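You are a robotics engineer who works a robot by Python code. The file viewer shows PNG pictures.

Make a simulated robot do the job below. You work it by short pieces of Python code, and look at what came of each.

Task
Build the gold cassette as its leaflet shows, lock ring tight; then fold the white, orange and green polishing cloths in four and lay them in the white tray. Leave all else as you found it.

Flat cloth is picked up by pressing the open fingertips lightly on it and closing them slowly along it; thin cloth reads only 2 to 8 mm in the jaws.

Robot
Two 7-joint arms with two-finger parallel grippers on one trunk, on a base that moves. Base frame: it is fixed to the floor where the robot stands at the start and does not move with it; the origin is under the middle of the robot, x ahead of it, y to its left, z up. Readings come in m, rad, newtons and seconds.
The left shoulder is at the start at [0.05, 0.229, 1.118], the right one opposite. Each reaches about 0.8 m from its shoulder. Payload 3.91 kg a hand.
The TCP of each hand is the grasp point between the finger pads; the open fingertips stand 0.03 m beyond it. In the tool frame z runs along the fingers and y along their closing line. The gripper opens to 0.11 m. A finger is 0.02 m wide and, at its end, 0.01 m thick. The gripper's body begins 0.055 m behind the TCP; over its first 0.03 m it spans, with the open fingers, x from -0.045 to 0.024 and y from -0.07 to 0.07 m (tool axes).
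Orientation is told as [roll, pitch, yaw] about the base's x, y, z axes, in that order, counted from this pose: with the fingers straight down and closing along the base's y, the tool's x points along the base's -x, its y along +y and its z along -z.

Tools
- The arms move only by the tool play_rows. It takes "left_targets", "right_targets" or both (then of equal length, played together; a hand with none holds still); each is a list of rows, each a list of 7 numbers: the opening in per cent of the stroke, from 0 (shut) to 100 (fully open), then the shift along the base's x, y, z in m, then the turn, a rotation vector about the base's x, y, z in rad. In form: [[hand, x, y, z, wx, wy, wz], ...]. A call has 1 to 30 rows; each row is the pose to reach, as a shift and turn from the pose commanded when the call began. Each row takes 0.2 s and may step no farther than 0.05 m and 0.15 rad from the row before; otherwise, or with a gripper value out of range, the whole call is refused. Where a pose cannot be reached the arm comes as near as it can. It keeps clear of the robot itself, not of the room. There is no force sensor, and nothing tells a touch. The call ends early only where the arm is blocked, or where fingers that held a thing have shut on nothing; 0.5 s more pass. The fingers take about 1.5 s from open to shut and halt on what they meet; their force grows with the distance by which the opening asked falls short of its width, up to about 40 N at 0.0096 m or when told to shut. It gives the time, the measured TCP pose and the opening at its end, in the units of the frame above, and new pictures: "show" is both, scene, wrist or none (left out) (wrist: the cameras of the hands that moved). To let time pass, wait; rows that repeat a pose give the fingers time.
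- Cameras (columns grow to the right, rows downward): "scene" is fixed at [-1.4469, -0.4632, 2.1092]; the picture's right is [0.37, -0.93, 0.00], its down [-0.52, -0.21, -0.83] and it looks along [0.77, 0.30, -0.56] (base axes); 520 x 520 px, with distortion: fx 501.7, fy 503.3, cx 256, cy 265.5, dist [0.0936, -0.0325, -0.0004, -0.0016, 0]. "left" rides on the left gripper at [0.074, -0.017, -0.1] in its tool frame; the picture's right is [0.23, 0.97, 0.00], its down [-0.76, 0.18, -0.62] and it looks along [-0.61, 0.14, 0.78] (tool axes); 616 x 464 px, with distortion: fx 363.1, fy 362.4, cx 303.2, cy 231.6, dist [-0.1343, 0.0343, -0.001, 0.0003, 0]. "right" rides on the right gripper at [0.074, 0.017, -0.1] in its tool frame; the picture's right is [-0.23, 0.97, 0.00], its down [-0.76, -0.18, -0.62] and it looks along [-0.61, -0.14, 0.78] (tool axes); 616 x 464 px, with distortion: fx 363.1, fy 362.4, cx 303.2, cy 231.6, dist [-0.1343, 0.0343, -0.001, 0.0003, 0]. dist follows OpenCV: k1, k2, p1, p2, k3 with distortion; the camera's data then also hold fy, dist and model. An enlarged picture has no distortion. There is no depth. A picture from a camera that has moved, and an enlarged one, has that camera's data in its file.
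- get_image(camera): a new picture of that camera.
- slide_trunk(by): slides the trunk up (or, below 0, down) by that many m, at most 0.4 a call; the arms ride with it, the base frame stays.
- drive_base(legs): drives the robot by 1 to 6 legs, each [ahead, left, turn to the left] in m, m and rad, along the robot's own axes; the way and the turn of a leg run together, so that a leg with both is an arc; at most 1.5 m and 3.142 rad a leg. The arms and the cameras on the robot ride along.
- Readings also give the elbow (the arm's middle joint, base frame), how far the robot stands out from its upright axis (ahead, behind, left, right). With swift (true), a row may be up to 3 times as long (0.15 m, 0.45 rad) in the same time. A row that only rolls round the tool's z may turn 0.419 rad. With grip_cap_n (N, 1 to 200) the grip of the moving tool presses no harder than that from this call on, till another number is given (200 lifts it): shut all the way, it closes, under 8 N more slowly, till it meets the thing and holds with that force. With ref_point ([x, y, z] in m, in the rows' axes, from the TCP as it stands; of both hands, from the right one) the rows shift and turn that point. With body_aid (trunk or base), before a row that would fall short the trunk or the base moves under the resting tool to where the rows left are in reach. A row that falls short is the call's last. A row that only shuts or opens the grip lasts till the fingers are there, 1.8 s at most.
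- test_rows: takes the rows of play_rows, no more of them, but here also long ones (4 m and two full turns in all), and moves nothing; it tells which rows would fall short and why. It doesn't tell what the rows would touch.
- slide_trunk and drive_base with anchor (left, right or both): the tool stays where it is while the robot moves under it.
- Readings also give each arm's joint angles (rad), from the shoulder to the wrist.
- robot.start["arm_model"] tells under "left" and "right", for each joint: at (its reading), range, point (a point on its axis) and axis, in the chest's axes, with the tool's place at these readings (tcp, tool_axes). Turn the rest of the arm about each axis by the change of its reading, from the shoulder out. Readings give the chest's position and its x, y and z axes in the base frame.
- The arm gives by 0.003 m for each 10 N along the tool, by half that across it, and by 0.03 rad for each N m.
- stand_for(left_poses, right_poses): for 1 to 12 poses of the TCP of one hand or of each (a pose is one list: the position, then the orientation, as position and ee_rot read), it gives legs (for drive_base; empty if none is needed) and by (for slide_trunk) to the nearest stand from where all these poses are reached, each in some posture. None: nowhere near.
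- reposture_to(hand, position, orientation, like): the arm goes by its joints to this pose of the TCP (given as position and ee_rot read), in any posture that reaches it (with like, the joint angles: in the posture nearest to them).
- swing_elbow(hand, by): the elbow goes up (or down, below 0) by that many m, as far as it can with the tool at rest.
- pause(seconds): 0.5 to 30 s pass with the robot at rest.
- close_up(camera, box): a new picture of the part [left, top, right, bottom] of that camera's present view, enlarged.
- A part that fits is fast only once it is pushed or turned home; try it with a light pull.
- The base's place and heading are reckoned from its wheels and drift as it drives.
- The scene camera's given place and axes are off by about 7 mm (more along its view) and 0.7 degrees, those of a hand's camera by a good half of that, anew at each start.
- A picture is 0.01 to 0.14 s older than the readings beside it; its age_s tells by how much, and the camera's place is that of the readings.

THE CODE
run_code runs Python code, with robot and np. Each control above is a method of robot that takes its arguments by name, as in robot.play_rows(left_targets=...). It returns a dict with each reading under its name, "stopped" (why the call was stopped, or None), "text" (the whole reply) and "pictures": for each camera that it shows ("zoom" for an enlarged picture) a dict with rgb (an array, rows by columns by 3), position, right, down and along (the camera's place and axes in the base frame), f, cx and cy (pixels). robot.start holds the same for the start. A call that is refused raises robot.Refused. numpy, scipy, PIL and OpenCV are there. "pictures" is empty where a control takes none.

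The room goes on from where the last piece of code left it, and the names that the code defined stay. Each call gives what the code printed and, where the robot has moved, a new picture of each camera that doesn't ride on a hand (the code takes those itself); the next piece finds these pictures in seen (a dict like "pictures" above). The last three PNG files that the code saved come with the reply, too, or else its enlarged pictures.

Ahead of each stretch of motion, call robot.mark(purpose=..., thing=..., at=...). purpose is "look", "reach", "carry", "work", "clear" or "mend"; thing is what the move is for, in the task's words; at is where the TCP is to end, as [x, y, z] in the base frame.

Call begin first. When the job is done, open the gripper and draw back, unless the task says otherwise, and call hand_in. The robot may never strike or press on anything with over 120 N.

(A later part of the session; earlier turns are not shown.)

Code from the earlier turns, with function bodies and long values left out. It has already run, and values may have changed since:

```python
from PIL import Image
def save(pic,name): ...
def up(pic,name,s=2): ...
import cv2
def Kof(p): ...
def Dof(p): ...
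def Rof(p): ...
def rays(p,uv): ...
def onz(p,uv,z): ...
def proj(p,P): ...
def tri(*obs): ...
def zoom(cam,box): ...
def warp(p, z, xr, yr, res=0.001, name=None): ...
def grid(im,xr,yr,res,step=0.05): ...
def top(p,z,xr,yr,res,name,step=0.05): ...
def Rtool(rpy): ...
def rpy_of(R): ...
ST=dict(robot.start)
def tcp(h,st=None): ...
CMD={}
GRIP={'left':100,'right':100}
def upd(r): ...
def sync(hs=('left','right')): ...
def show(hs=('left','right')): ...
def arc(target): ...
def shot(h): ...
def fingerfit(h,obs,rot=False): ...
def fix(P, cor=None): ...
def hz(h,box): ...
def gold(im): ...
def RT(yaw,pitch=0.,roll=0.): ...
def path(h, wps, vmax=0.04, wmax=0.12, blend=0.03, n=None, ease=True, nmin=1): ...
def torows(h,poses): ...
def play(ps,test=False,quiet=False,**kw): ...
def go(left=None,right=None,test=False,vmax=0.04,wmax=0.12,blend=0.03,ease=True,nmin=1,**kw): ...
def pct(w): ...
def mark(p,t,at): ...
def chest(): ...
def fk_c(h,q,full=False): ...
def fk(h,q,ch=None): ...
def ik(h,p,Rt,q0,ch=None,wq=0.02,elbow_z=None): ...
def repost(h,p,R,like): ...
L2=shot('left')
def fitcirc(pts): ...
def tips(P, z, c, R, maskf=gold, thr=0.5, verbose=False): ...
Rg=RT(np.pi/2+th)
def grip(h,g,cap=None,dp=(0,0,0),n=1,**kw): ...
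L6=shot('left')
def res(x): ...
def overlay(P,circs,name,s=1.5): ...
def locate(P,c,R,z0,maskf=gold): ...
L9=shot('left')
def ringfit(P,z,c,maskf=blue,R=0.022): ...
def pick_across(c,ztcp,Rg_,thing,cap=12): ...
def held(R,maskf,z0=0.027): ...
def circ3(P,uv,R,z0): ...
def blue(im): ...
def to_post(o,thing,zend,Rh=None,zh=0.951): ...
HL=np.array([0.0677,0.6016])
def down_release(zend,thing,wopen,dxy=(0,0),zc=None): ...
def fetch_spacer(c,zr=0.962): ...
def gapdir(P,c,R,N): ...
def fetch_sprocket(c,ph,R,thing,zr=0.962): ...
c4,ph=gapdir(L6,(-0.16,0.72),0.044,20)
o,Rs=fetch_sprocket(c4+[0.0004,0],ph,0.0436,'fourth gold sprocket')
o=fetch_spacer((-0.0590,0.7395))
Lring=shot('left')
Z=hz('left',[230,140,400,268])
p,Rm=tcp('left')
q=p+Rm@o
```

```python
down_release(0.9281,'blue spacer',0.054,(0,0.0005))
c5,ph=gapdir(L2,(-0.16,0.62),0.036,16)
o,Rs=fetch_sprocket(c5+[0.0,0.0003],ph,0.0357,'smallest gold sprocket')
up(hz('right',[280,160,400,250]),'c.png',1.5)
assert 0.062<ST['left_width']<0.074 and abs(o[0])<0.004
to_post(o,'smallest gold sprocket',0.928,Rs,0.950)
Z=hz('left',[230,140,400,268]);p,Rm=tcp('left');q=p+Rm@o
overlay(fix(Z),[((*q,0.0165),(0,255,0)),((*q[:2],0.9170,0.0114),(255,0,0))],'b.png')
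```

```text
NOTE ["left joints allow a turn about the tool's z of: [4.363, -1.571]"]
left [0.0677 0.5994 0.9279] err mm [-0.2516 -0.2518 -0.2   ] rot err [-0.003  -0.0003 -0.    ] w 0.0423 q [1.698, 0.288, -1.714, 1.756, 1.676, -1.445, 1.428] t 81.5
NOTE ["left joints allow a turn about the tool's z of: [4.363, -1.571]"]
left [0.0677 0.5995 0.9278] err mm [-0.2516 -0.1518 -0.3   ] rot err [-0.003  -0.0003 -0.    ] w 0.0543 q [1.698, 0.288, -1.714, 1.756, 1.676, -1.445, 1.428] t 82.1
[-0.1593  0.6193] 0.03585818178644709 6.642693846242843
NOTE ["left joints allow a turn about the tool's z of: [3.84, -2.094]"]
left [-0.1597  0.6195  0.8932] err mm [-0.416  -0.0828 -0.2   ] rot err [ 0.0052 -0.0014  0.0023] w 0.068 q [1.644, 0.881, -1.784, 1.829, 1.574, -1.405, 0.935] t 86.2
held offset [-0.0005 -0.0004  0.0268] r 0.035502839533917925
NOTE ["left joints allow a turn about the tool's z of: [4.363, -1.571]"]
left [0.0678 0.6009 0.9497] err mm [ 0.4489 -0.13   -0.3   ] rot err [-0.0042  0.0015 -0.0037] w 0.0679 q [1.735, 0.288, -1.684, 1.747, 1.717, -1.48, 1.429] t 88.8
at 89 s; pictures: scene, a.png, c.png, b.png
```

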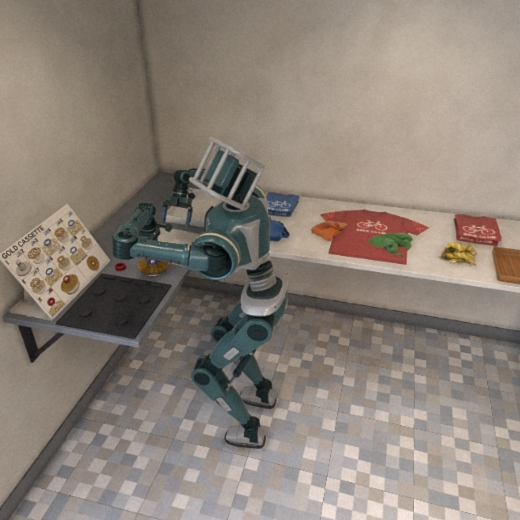

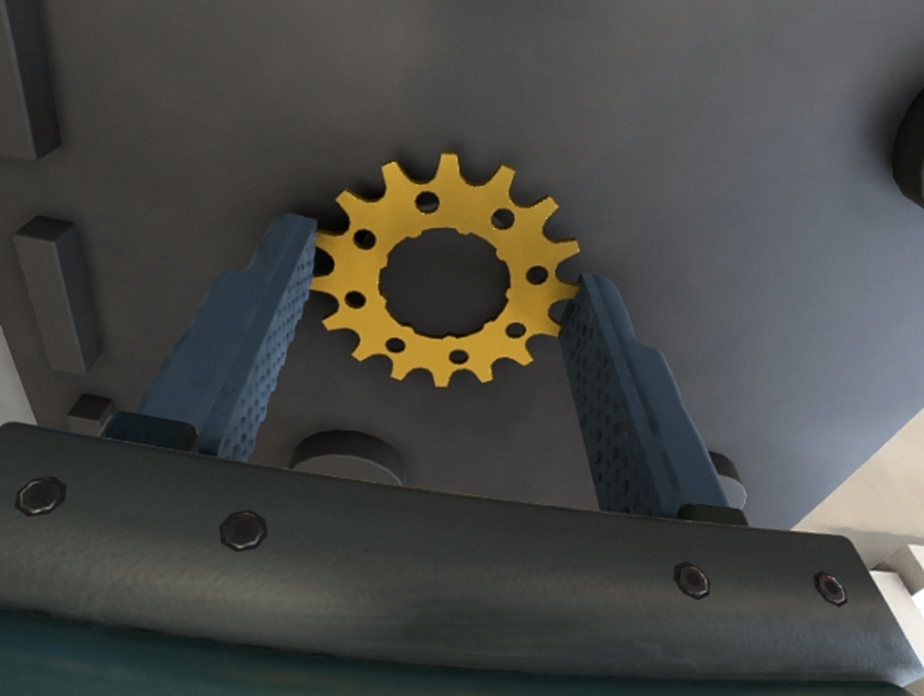

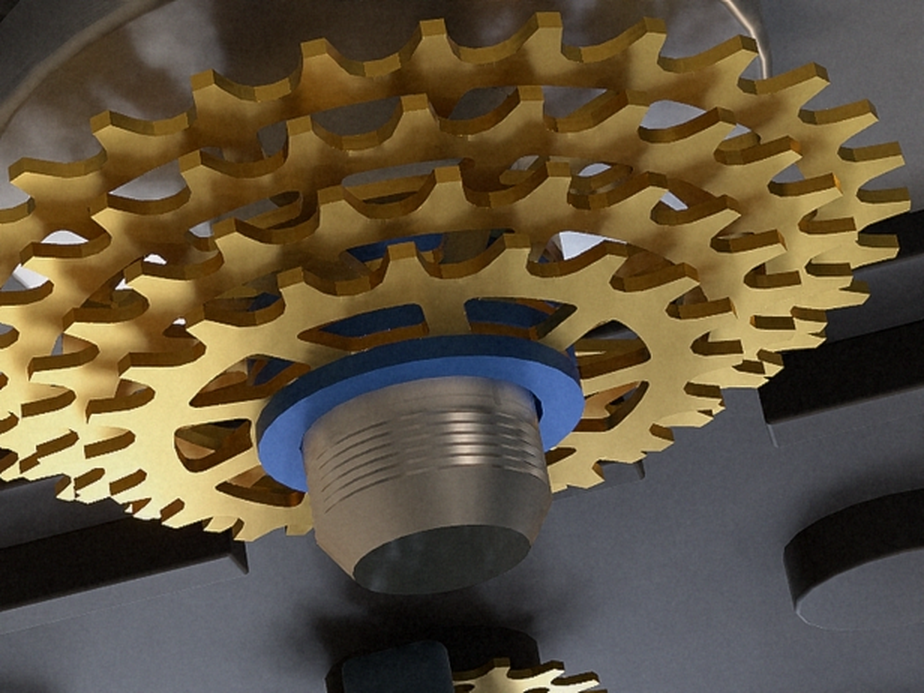

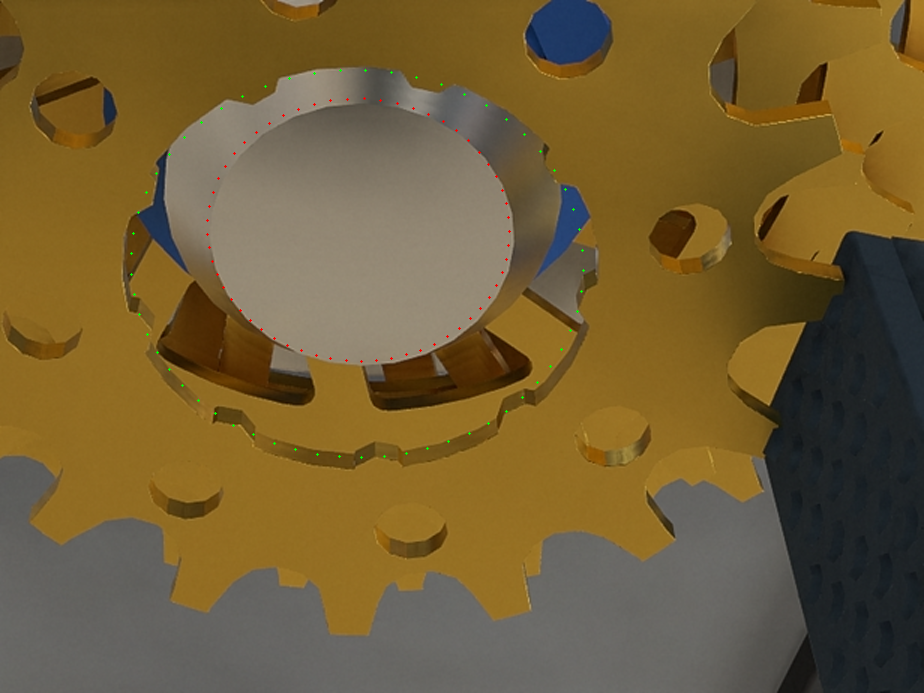

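```python
down_release(0.9284,'smallest gold sprocket',0.080,(0,0.0003))
up(hz('right',[280,160,400,250]),'c.png',1.5)
Ln=shot('left')
ims=[grid(warp(fix(P),0.861,(-0.005,0.075),(0.705,0.785),0.00015),(-0.005,0.075),(0.705,0.785),0.00015,0.01) for P in (Lring,L9)]
Image.fromarray(np.hstack(ims)).save('a.png')
```

```text
NOTE ["left joints allow a turn about the tool's z of: [4.363, -1.571]"]
left [0.0676 0.6007 0.9286] err mm [ 0.2489 -0.63    0.2   ] rot err [-0.0042  0.0015 -0.0037] w 0.0679 q [1.71, 0.286, -1.726, 1.751, 1.686, -1.435, 1.433] t 89.8
NOTE ["left joints allow a turn about the tool's z of: [4.363, -1.571]"]
left [0.0675 0.6008 0.9285] err mm [ 0.1489 -0.53    0.1   ] rot err [-0.0042  0.0015  0.0043] w 0.08 q [1.71, 0.286, -1.726, 1.751, 1.686, -1.435, 1.442] t 90.4
at 90 s; pictures: scene, c.png, a.png
```

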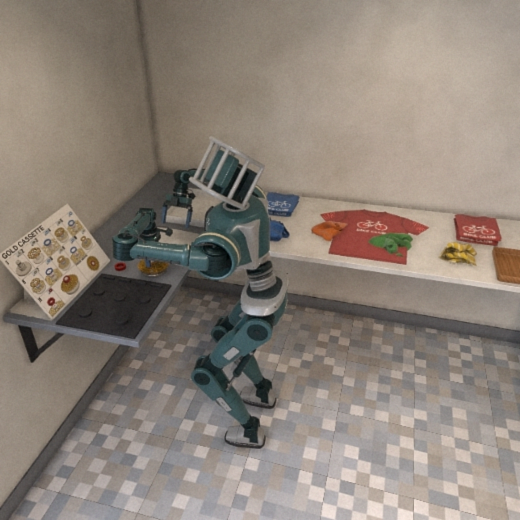

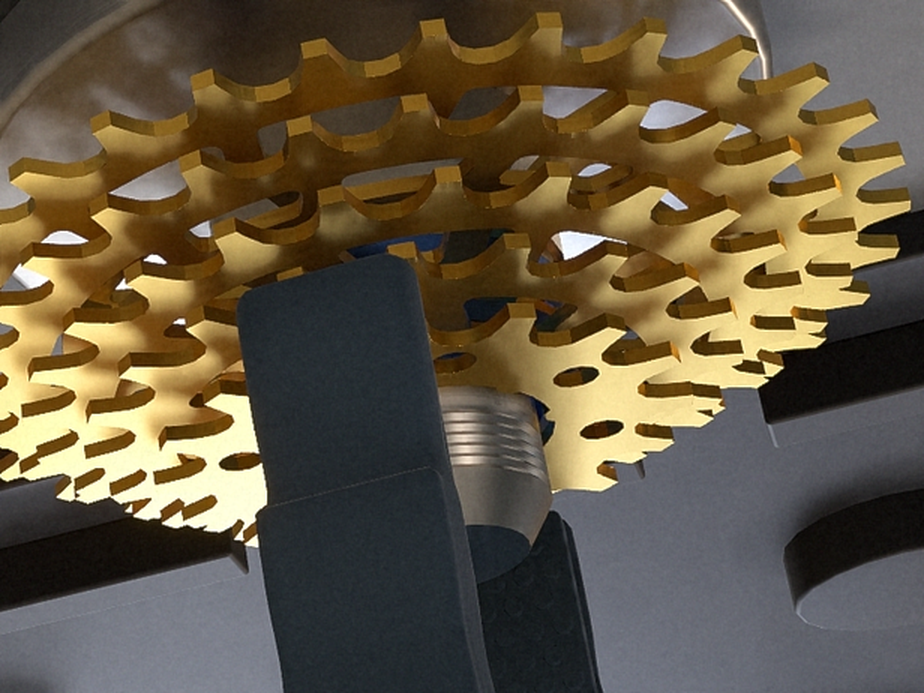

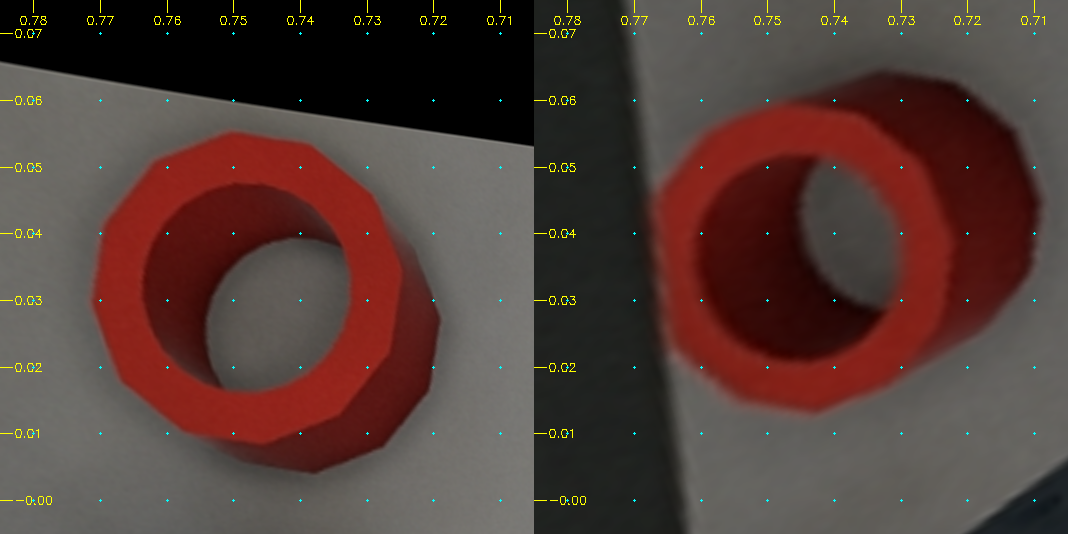

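```python
cr=np.array([0.0345,0.749]);Rr=RT(np.pi/2+np.radians(20.5))
mark('reach','red lock ring',(*cr,0.88))
p,Rc=CMD['left']
go(left=[((p[0],p[1],0.962),Rc),((p[0]-0.01,p[1]+0.05,0.966),Rr,pct(0.07)),((cr[0]+0.003,cr[1]-0.015,0.945),Rr,pct(0.064)),((*cr,0.905),Rr,pct(0.064))],blend=0.01,vmax=0.036)
La=shot('left');Za=hz('left',[210,110,410,260]);up(Za,'a.png',1.5)
ims=[grid(warp(fix(P),0.859,(-0.005,0.075),(0.705,0.785),0.00015),(-0.005,0.075),(0.705,0.785),0.00015,0.01) for P in (Lring,Za)]
Image.fromarray(np.hstack(ims)).save('b.png')
Rstack=hz('right',[280,160,400,250]);up(Rstack,'c.png',1.5)
```

```text
NOTE ["left joints allow a turn about the tool's z of: [4.014, -1.92]"]
left [0.0349 0.7485 0.9045] err mm [ 0.4 -0.5 -0.5] rot err [ 0.0014  0.0048 -0.0036] w 0.0655 q [1.62, 0.108, -1.751, 1.04, 1.696, -1.449, 1.148] t 92.6
at 93 s; pictures: scene, a.png, b.png, c.png
```

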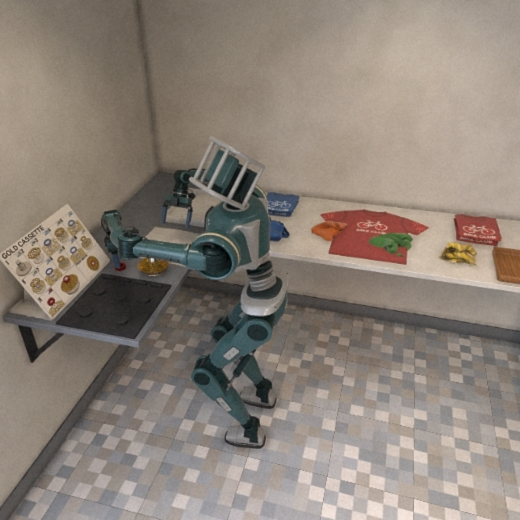

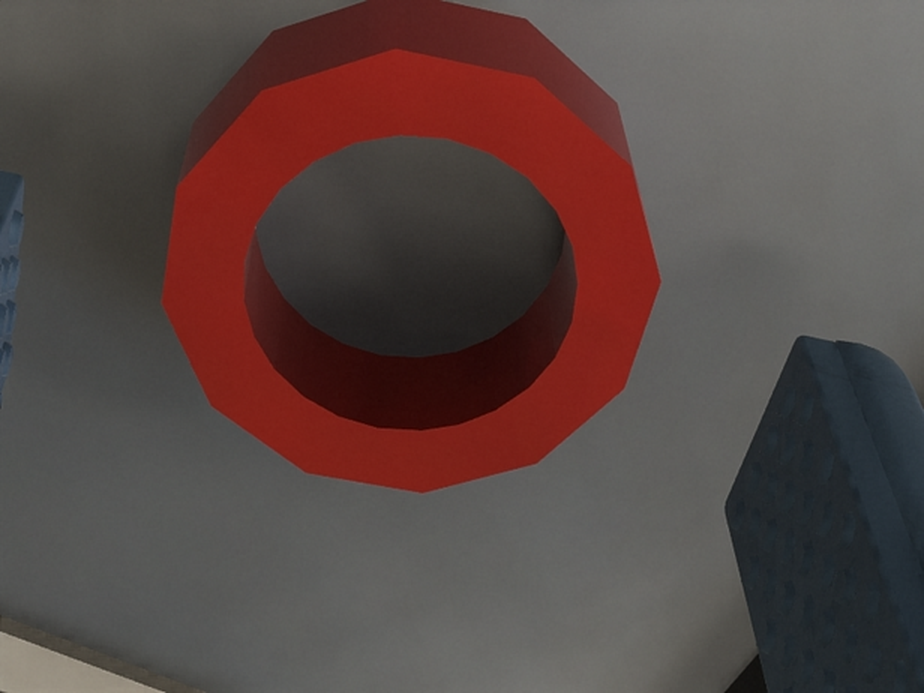

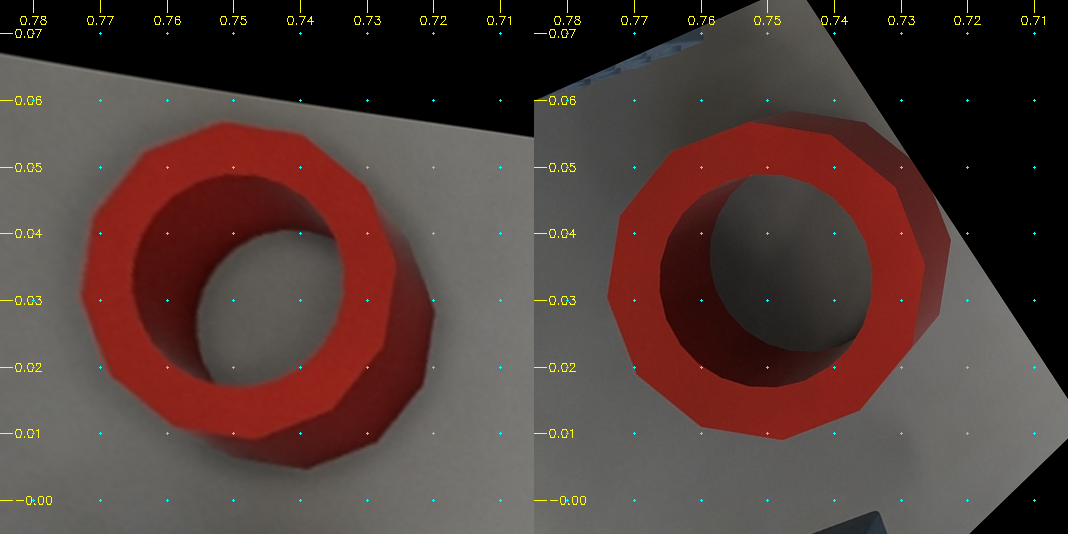

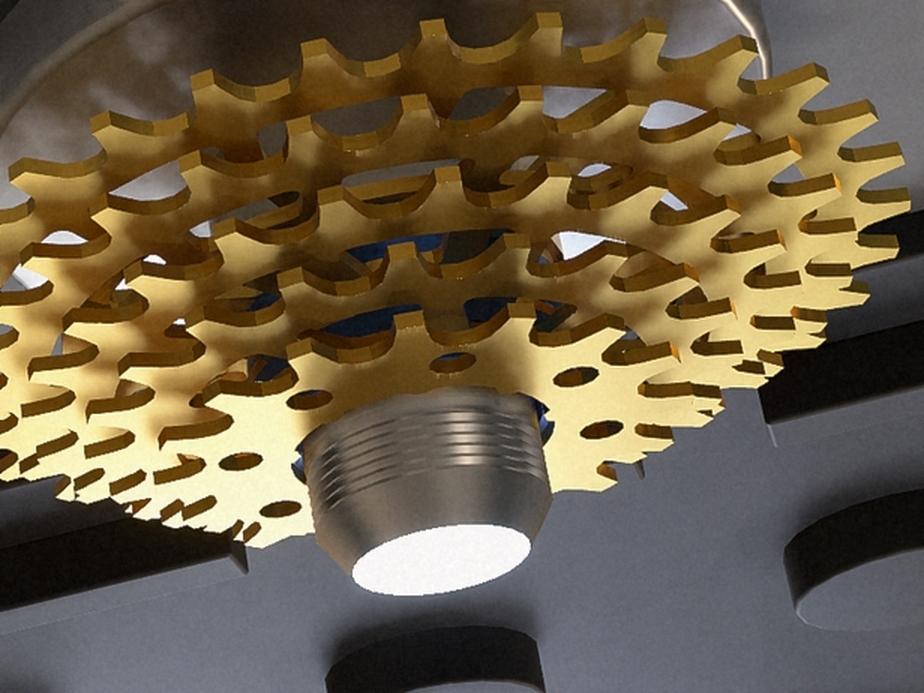

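```python
pick_across((0.0330,0.7502),0.8793,Rr,'red lock ring',cap=200)
Za=hz('left',[210,110,410,290]);p,Rm=tcp('left')
im=warp(fix(Za),0.859,(-0.005,0.075),(0.705,0.785),0.0001)
m=((im[...,0]>110)&(im[...,0]>2.2*im[...,1].astype(float))).astype(np.uint8);cn=max(cv2.findContours(m,cv2.RETR_EXTERNAL,cv2.CHAIN_APPROX_NONE)[0],key=len);M=cv2.moments(cn)
q=np.array([0.075-M['m01']/M['m00']*1e-4,0.785-M['m10']/M['m00']*1e-4,0.859]);oR_=Rm.T@(q-p);print(q,oR_,np.sqrt(M['m00']/np.pi)*1e-4)
Image.fromarray(im).save('a.png')
assert 0.041<ST['left_width']<0.048 and abs(oR_[0])<0.003
oR_[1]=0
Y0=3.0;Rh=RT(Y0);t=HL-(Rh@oR_)[:2]
mark('carry','red lock ring',(*HL,0.94))
p=CMD['left'][0]
go(left=[(p+[0,-0.003,0.05],None),((0.045,0.70,0.965),RT(2.3)),((*(t+[-0.003,0.015]),0.972),RT(2.9)),((*t,0.965),Rh),((*t,0.953),Rh)],blend=0.01,vmax=0.035,wmax=0.13)
Z=hz('left',[210,130,410,280]);p,Rm=tcp('left');q=p+Rm@oR_
overlay(fix(Z),[((*q,0.016),(0,255,0)),((*q[:2],0.9170,0.0114),(255,255,0))],'b.png');up(hz('right',[280,160,400,250]),'c.png',1.5)
```

```text
NOTE ["left joints allow a turn about the tool's z of: [4.014, -1.92]"]
left [0.033  0.7501 0.8793] err mm [ 0.  -0.1  0. ] rot err [-0.0029  0.0021 -0.0016] w 0.0454 q [1.573, 0.101, -1.758, 1.014, 1.672, -1.417, 1.134] t 94.7
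[0.0352 0.7514 0.859 ] [-0.0005 -0.0025  0.0203] 0.015879255898496022
NOTE ["left joints allow a turn about the tool's z of: [5.76, -0.873]"]
left [0.0686 0.6011 0.953 ] err mm [ 0.4282 -0.4327  0.    ] rot err [ 0.0023  0.0017 -0.    ] w 0.0454 q [1.817, 0.276, -1.765, 1.747, 1.782, -1.412, 2.735] t 97.5
at 98 s; pictures: scene, a.png, b.png, c.png
```

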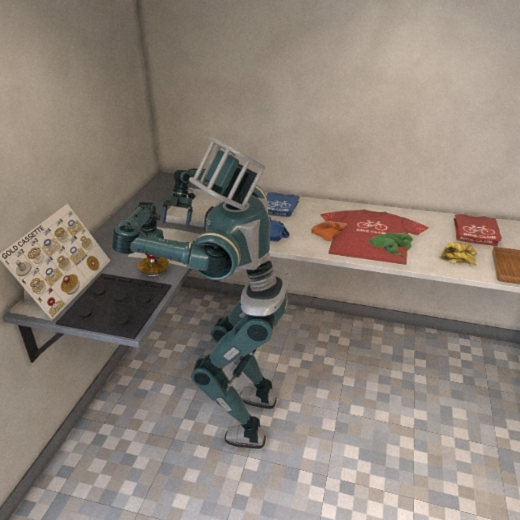

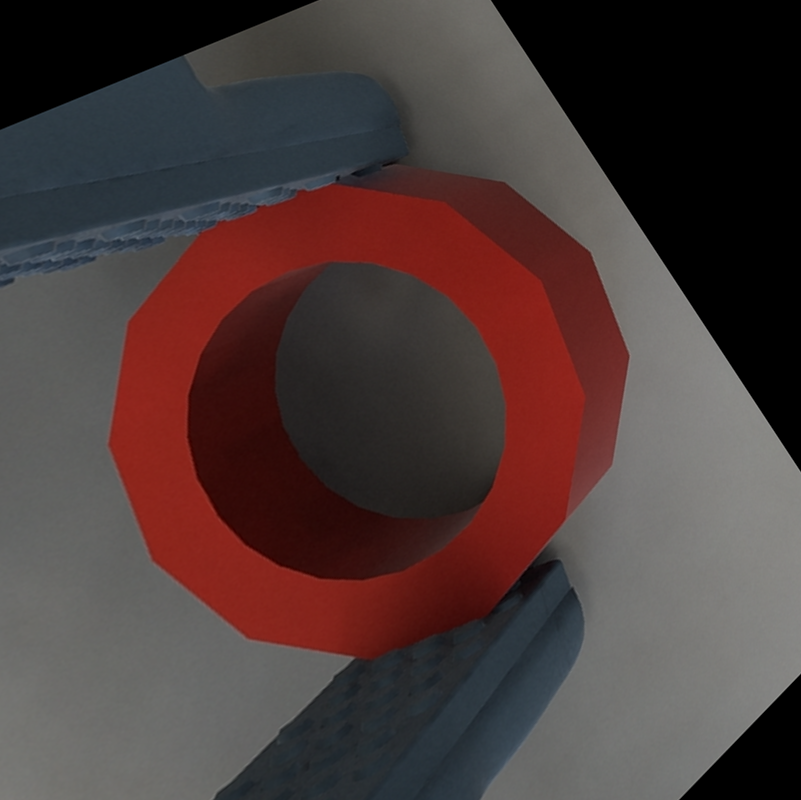

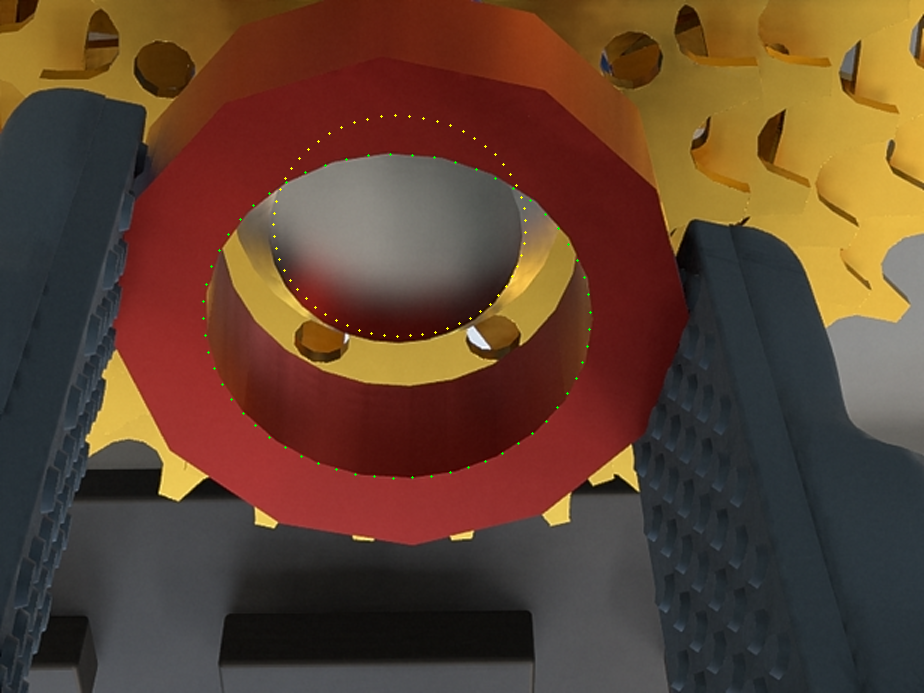

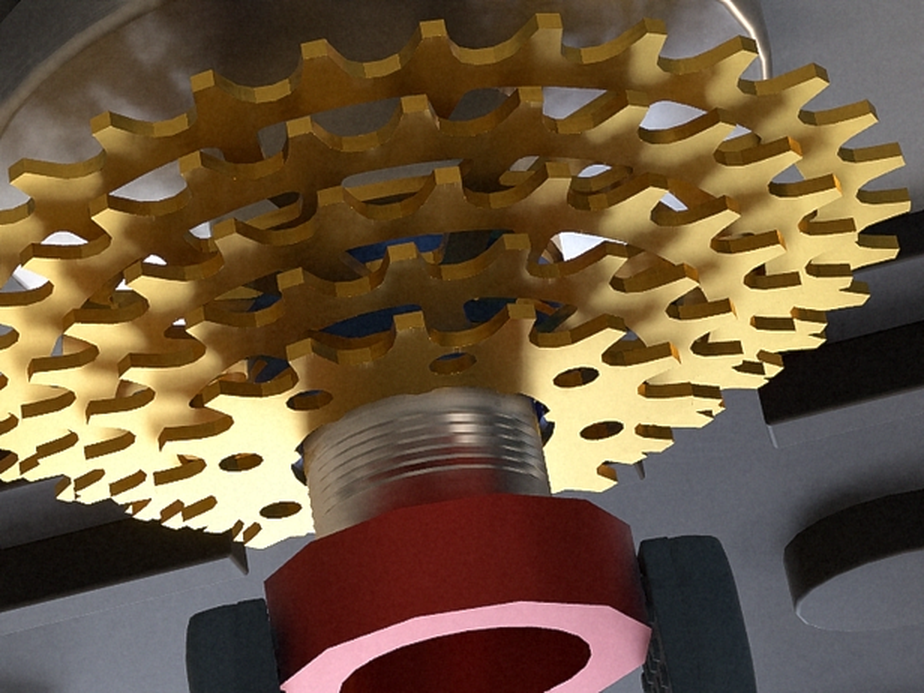

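```python
mark('work','red lock ring',(*HL,0.937))
t=CMD['left'][0][:2]+[-0.0004,0.0]
go(left=[((*t,0.9375),Rh)],vmax=0.006)
up(hz('left',[210,130,410,280]),'b.png',1.5);up(hz('right',[280,160,400,250]),'c.png',1.5)
```

```text
NOTE ["left joints allow a turn about the tool's z of: [5.76, -0.873]"]
left [0.0675 0.6014 0.9409] err mm [-0.2718 -0.1327  3.4   ] rot err [-0.0017  0.0023  0.    ] w 0.0454 q [1.794, 0.276, -1.778, 1.747, 1.761, -1.396, 2.735] t 98.8
at 99 s; pictures: scene, b.png, c.png
```

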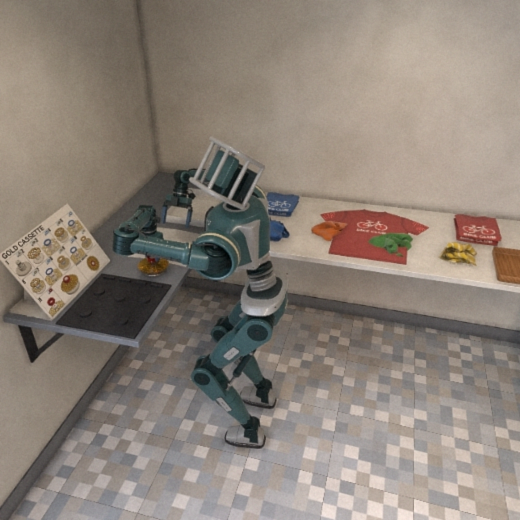

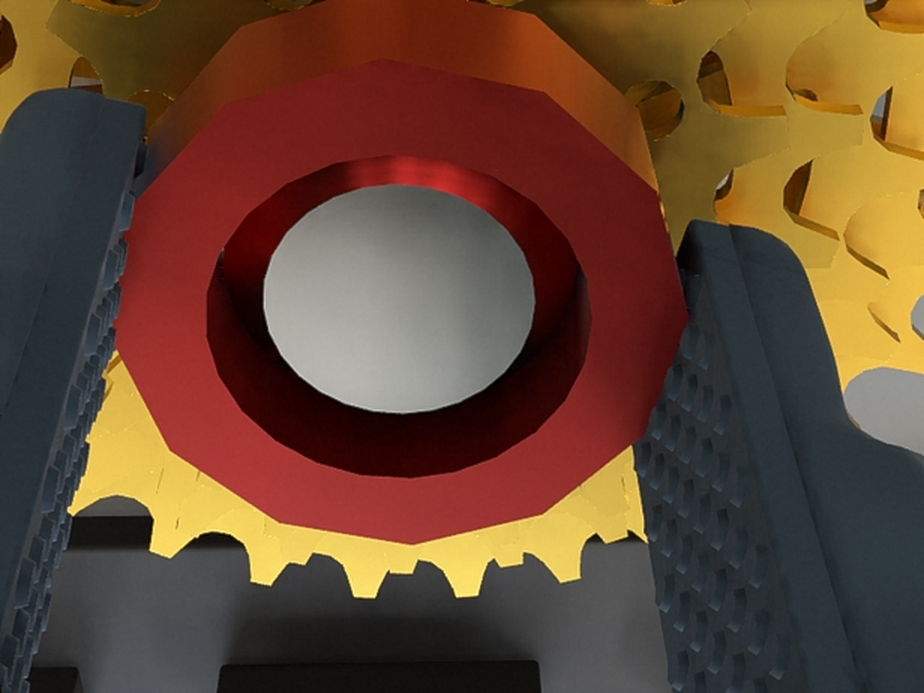

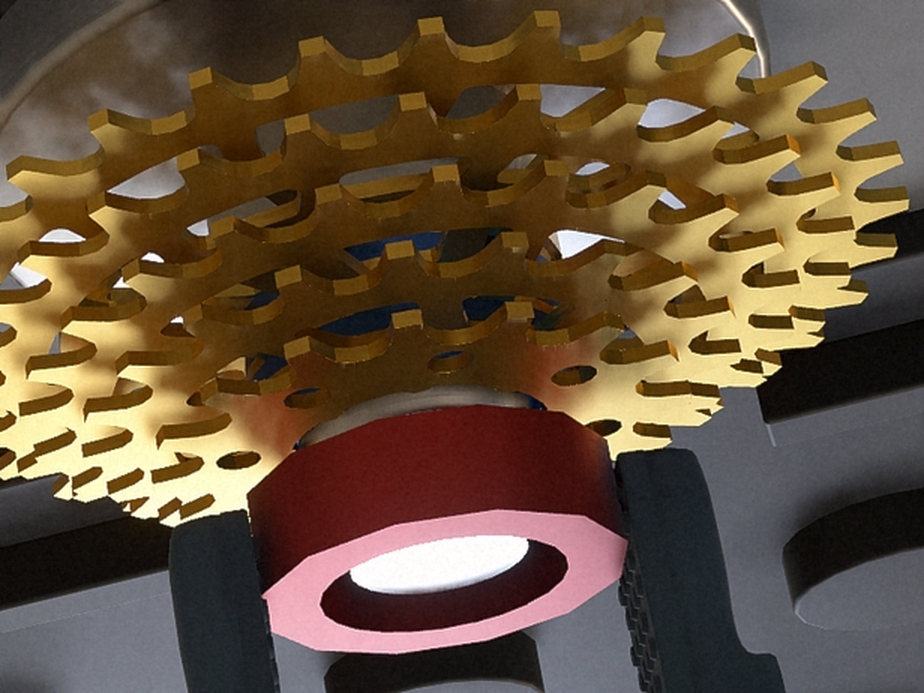

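```python
CR=CMD['left'][0][:2]+(Rh@oR_)[:2]; YAW=Y0
def turn(dyaw,z1,step=0.3,g=0,off=None):
    global YAW
    off=oR_ if off is None else off
    n=int(np.ceil(abs(dyaw)/step));z0=CMD['left'][0][2];ps=[]
    for i in range(1,n+1):
        Rn=RT(YAW+dyaw*i/n);ps.append((np.array([*(CR-(Rn@off)[:2]),z0+(z1-z0)*i/n]),Rn,g))
    YAW+=dyaw
    return play({'left':ps})
turn(-1.9,0.9365)
up(hz('left',[210,130,410,280]),'b.png',1.5);up(hz('right',[250,120,430,255]),'c.png',1.5)
```

```text
NOTE ["left joints allow a turn about the tool's z of: [3.84, -2.094]"]
left [0.0673 0.601  0.9404] err mm [ 0.2162 -0.1753  3.9   ] rot err [-0.0009 -0.0018  0.003 ] w 0.0454 q [1.716, 0.291, -1.689, 1.749, 1.696, -1.47, 0.85] t 100.6
at 101 s; pictures: scene, b.png, c.png
```

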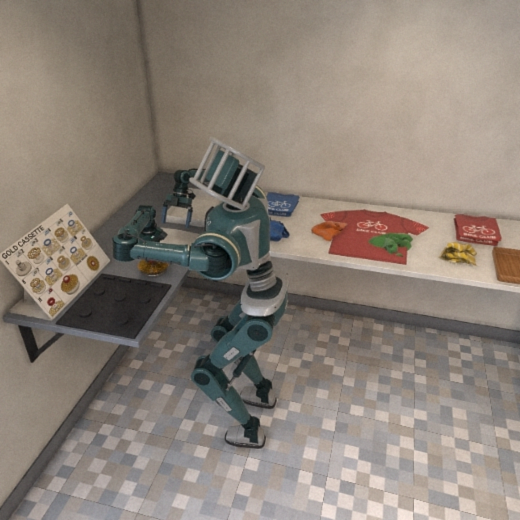

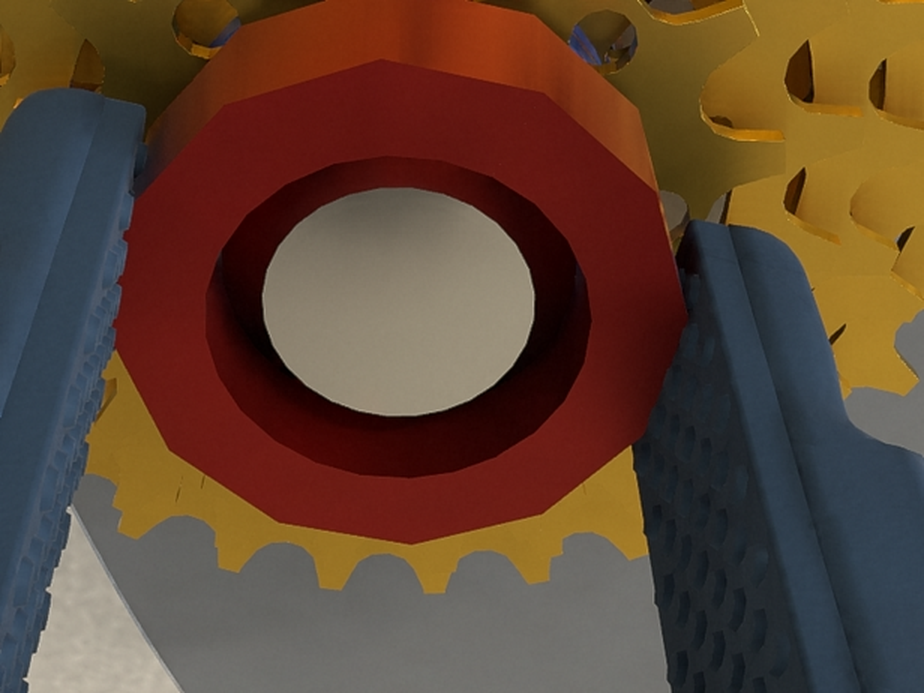

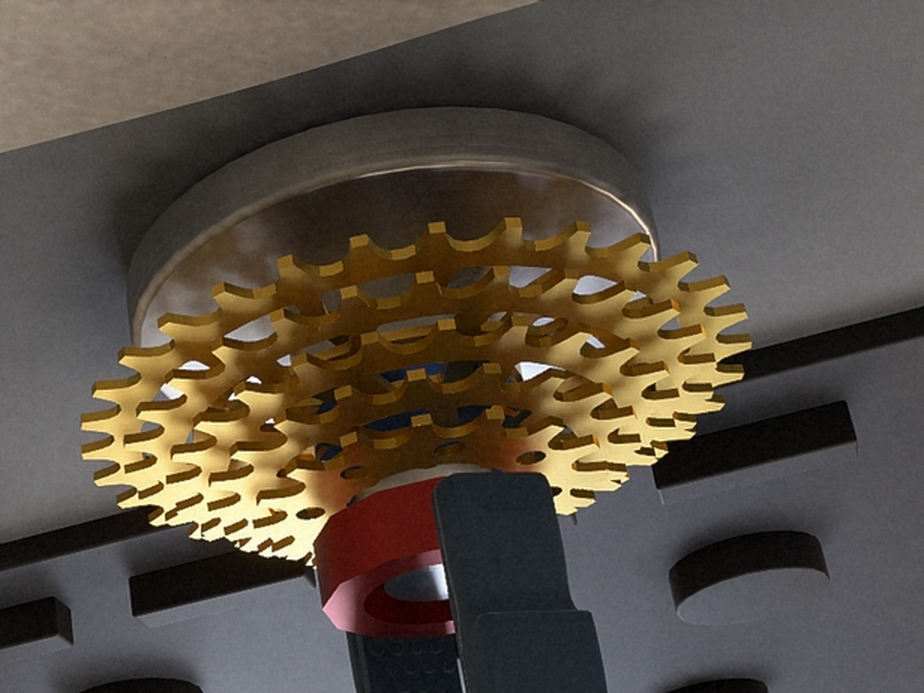

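```python
turn(-3.7,0.9355,step=0.38)
up(hz('left',[210,130,410,280]),'b.png',1.5);up(hz('right',[250,120,430,255]),'c.png',1.5)
```

```text
NOTE ["left joints allow a turn about the tool's z of: [0.0, -6.283]"]
left [0.0681 0.6014 0.9396] err mm [ 0.3916 -0.4457  4.1   ] rot err [-0.0033  0.0015 -0.001 ] w 0.0454 q [1.63, 0.291, -1.6, 1.744, 1.628, -1.55, -2.845] t 103.1
at 103 s; pictures: scene, b.png, c.png
```

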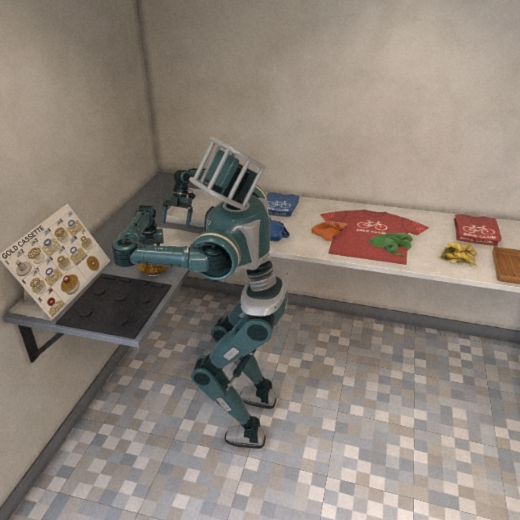

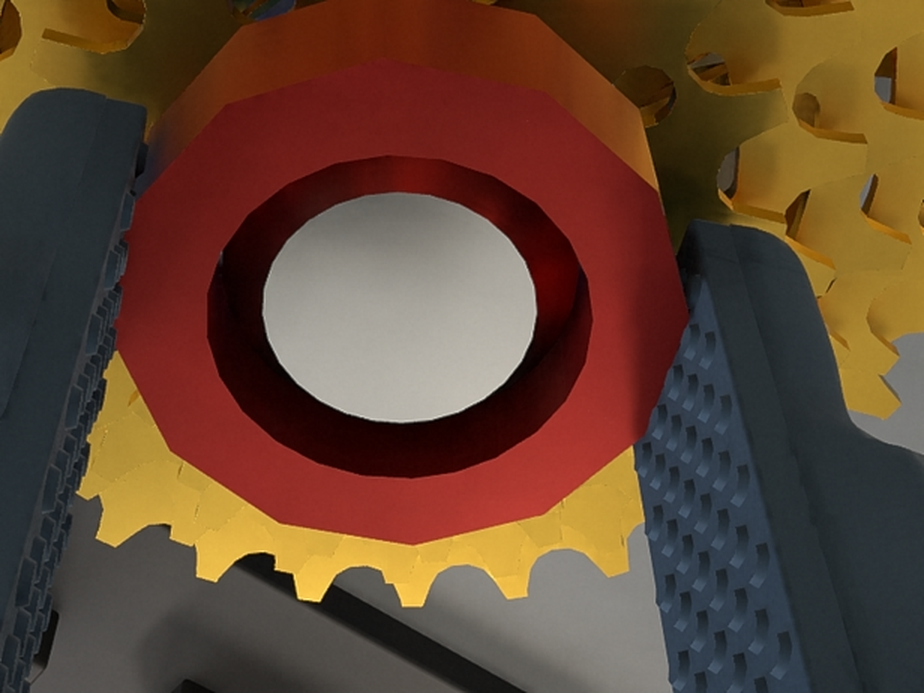

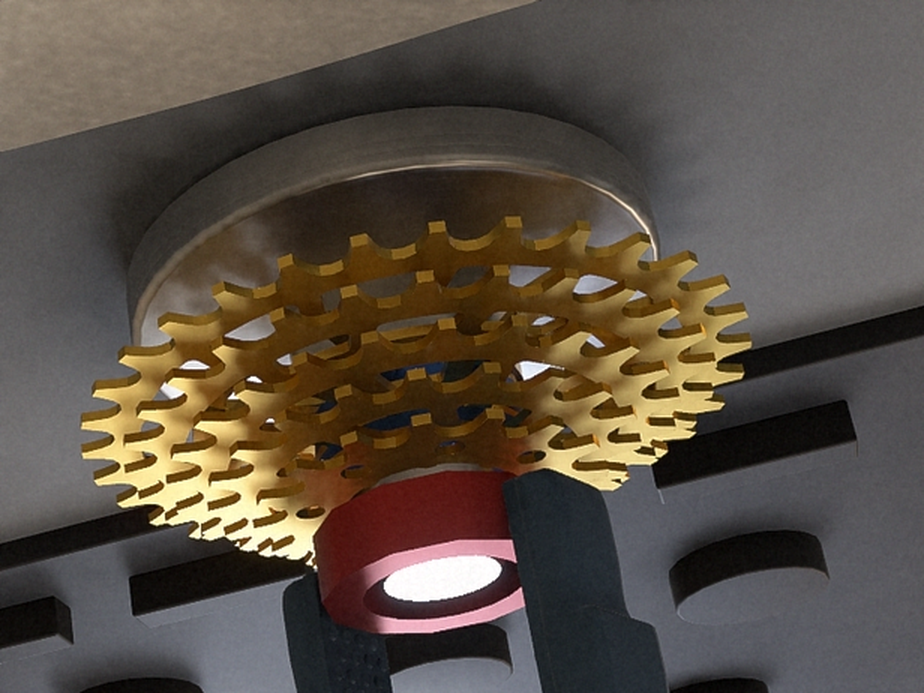

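```python
oR_=np.array([-0.0003,0,0.02]);CR=np.array([0.0677,0.6014])
def stroke(back,fwd,press=0.003,step=0.38):
    global YAW
    zr=tcp('left')[0][2];p,Rc=CMD['left'];g=pct(0.057)
    ps=[(np.array([p[0],p[1],zr]),Rc,g)];n=int(np.ceil(back/0.41))
    for i in range(1,n+1):
        Rn=RT(YAW+back*i/n);ps.append((np.array([*CR,zr]),Rn,g))
    YAW+=back
    ps.append((ps[-1][0],ps[-1][1],0))
    play({'left':ps})
    print('w',ST['left_width'])
    n=int(np.ceil(fwd/step));ps=[]
    for i in range(1,n+1):
        ps.append((np.array([*CR,zr-press*min(1,i/2)-0.0015*fwd*i/n/6.283]),RT(YAW-fwd*i/n),0))
    YAW-=fwd
    play({'left':ps})
mark('work','red lock ring',(*CR,0.938))
stroke(np.radians(330),np.radians(330))
up(hz('left',[210,130,410,280]),'b.png',1.5);up(hz('right',[250,120,430,255]),'c.png',1.5)
```

```text
NOTE ["left joints allow a turn about the tool's z of: [5.76, -0.698]"]
left [0.0682 0.6016 0.9399] err mm [0.5 0.2 0.3] rot err [ 0.003   0.0001 -0.0024] w 0.0454 q [1.817, 0.271, -1.806, 1.752, 1.775, -1.367, 2.894] t 107.6
w 0.0454
NOTE ["left joints allow a turn about the tool's z of: [0.0, -6.283]"]
left [0.0687 0.6016 0.9383] err mm [1.    0.2   3.075] rot err [ 0.0034  0.0021 -0.    ] w 0.0454 q [1.644, 0.291, -1.609, 1.749, 1.634, -1.541, -2.843] t 111.3
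at 111 s; pictures: scene, b.png, c.png
```

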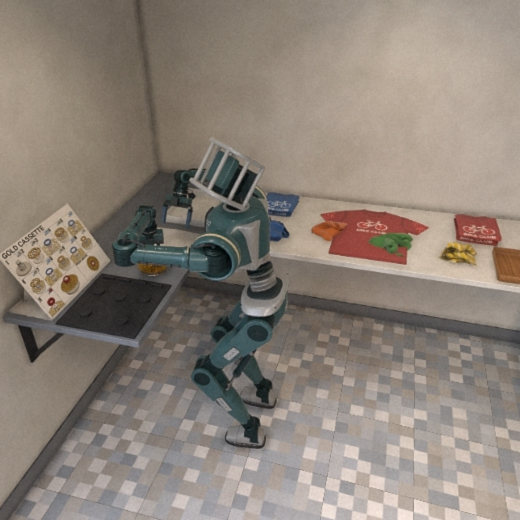

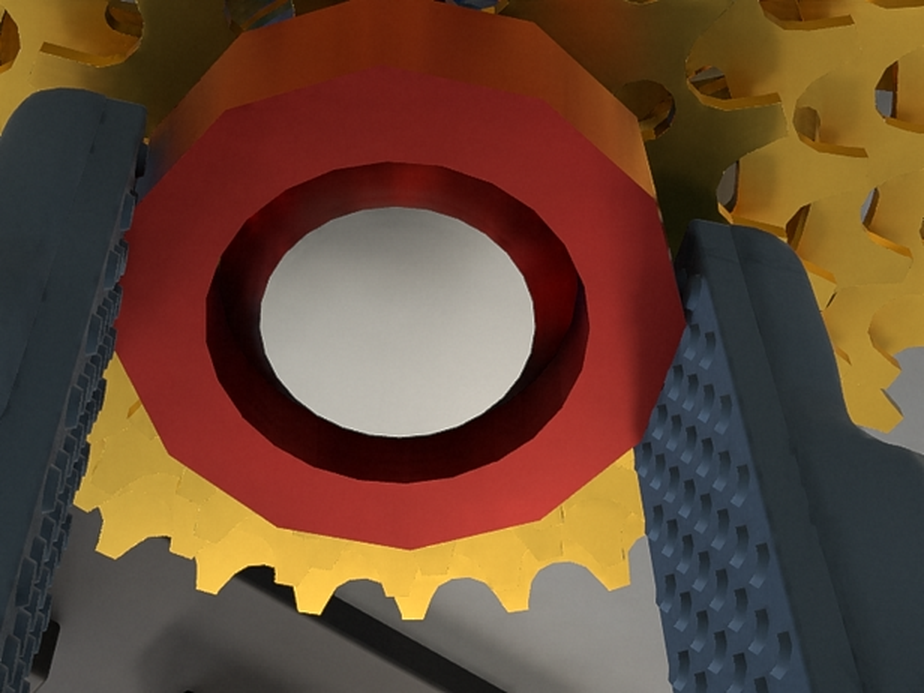

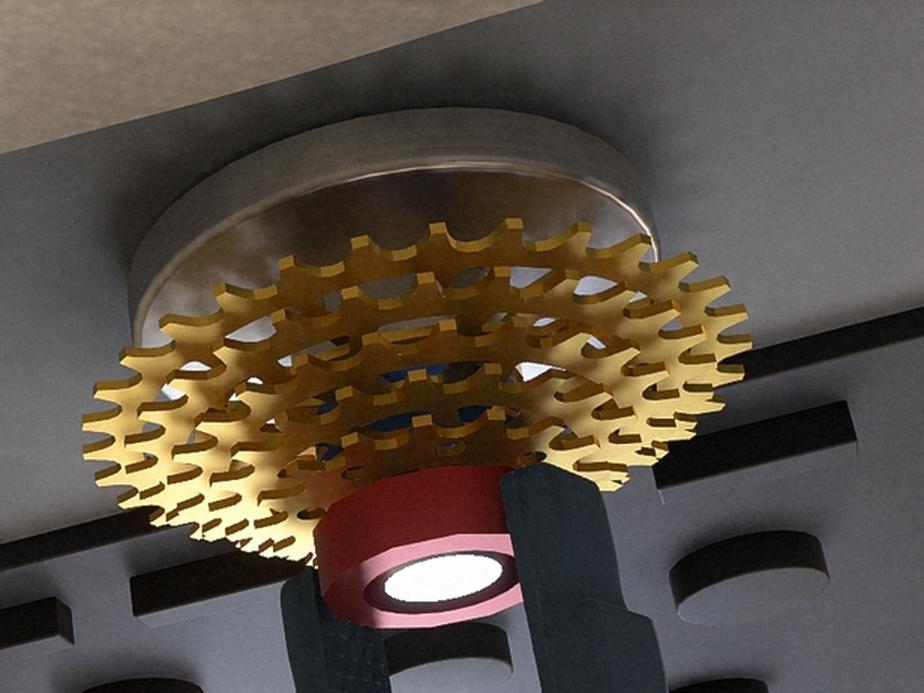

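```python
stroke(np.radians(330),np.radians(330))
up(hz('left',[210,130,410,280]),'b.png',1.5);up(hz('right',[250,120,430,255]),'c.png',1.5)
```

```text
NOTE ["left joints allow a turn about the tool's z of: [5.76, -0.698]"]
left [0.0678 0.6016 0.9381] err mm [ 0.1  0.2 -0.2] rot err [-0.004  -0.0001  0.0026] w 0.0454 q [1.805, 0.271, -1.801, 1.747, 1.77, -1.372, 2.896] t 115.8
w 0.0454
NOTE ["left joints allow a turn about the tool's z of: [0.0, -6.283]"]
left [0.0685 0.6016 0.9364] err mm [0.8   0.2   2.475] rot err [-0.005   0.0005 -0.004 ] w 0.0454 q [1.646, 0.291, -1.625, 1.745, 1.639, -1.529, -2.852] t 119.5
at 119 s; pictures: scene, b.png, c.png
```

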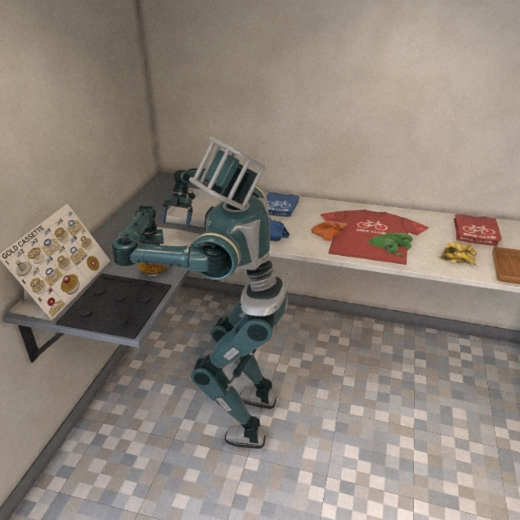

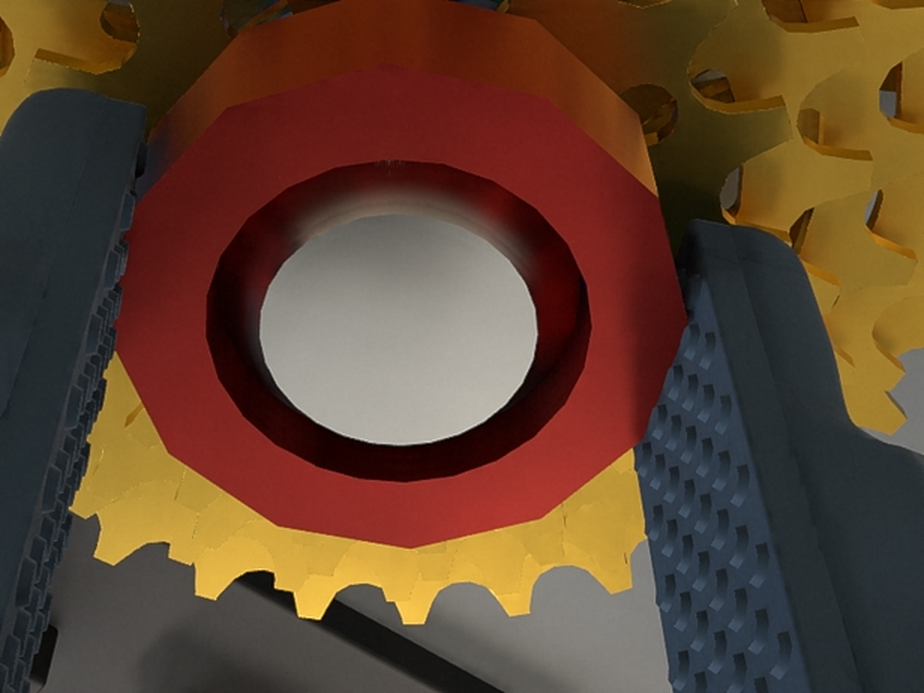

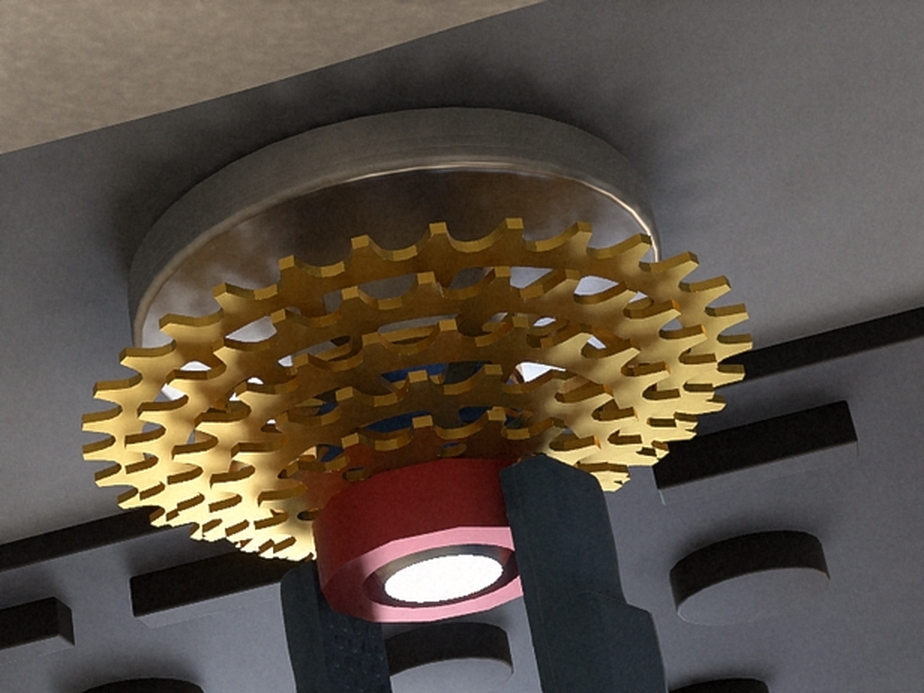

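```python
Rref=hz('right',[250,120,430,255])
def polar(P,z=0.8868,r0=0.052,r1=0.069):
    a=np.radians(np.arange(-80,80,0.1));rr=np.linspace(r0,r1,30);A_,R_=np.meshgrid(a,rr)
    uv=proj(fix(P) if 'position' not in Rref else {**P,**{k:fix(Rref)[k] for k in ('position','right','down','along')}},np.c_[0.0634+(R_*np.cos(A_)).ravel(),0.6036+(R_*np.sin(A_)).ravel(),np.full(A_.size,z)]).astype(np.float32)
    return cv2.remap(np.asarray(P['rgb']).astype(np.uint8),uv[:,0].reshape(A_.shape),uv[:,1].reshape(A_.shape),cv2.INTER_LINEAR)
def look():
    up(hz('left',[210,130,410,280]),'b.png',1.5);P=hz('right',[250,120,430,255]);up(P,'c.png',1.5)
    Image.fromarray(np.vstack([cv2.resize(polar(Q,r0=0.035),(1600,120)) for Q in (Rref,P)])).save('a.png')
stroke(np.radians(330),2.6)
look()
```

```text
NOTE ["left joints allow a turn about the tool's z of: [5.76, -0.698]"]
left [0.0676 0.6016 0.9362] err mm [-0.1  0.2 -0.2] rot err [-0.      0.002   0.0016] w 0.0454 q [1.822, 0.267, -1.822, 1.751, 1.78, -1.353, 2.894] t 124.0
w 0.0454
NOTE ["left joints allow a turn about the tool's z of: [3.316, -3.316]"]
left [0.0669 0.6011 0.9358] err mm [-0.8    -0.3     3.0207] rot err [-0.007  -0.002  -0.0046] w 0.0454 q [1.707, 0.291, -1.695, 1.745, 1.693, -1.464, 0.298] t 126.0
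at 126 s; pictures: scene, b.png, c.png, a.png
```

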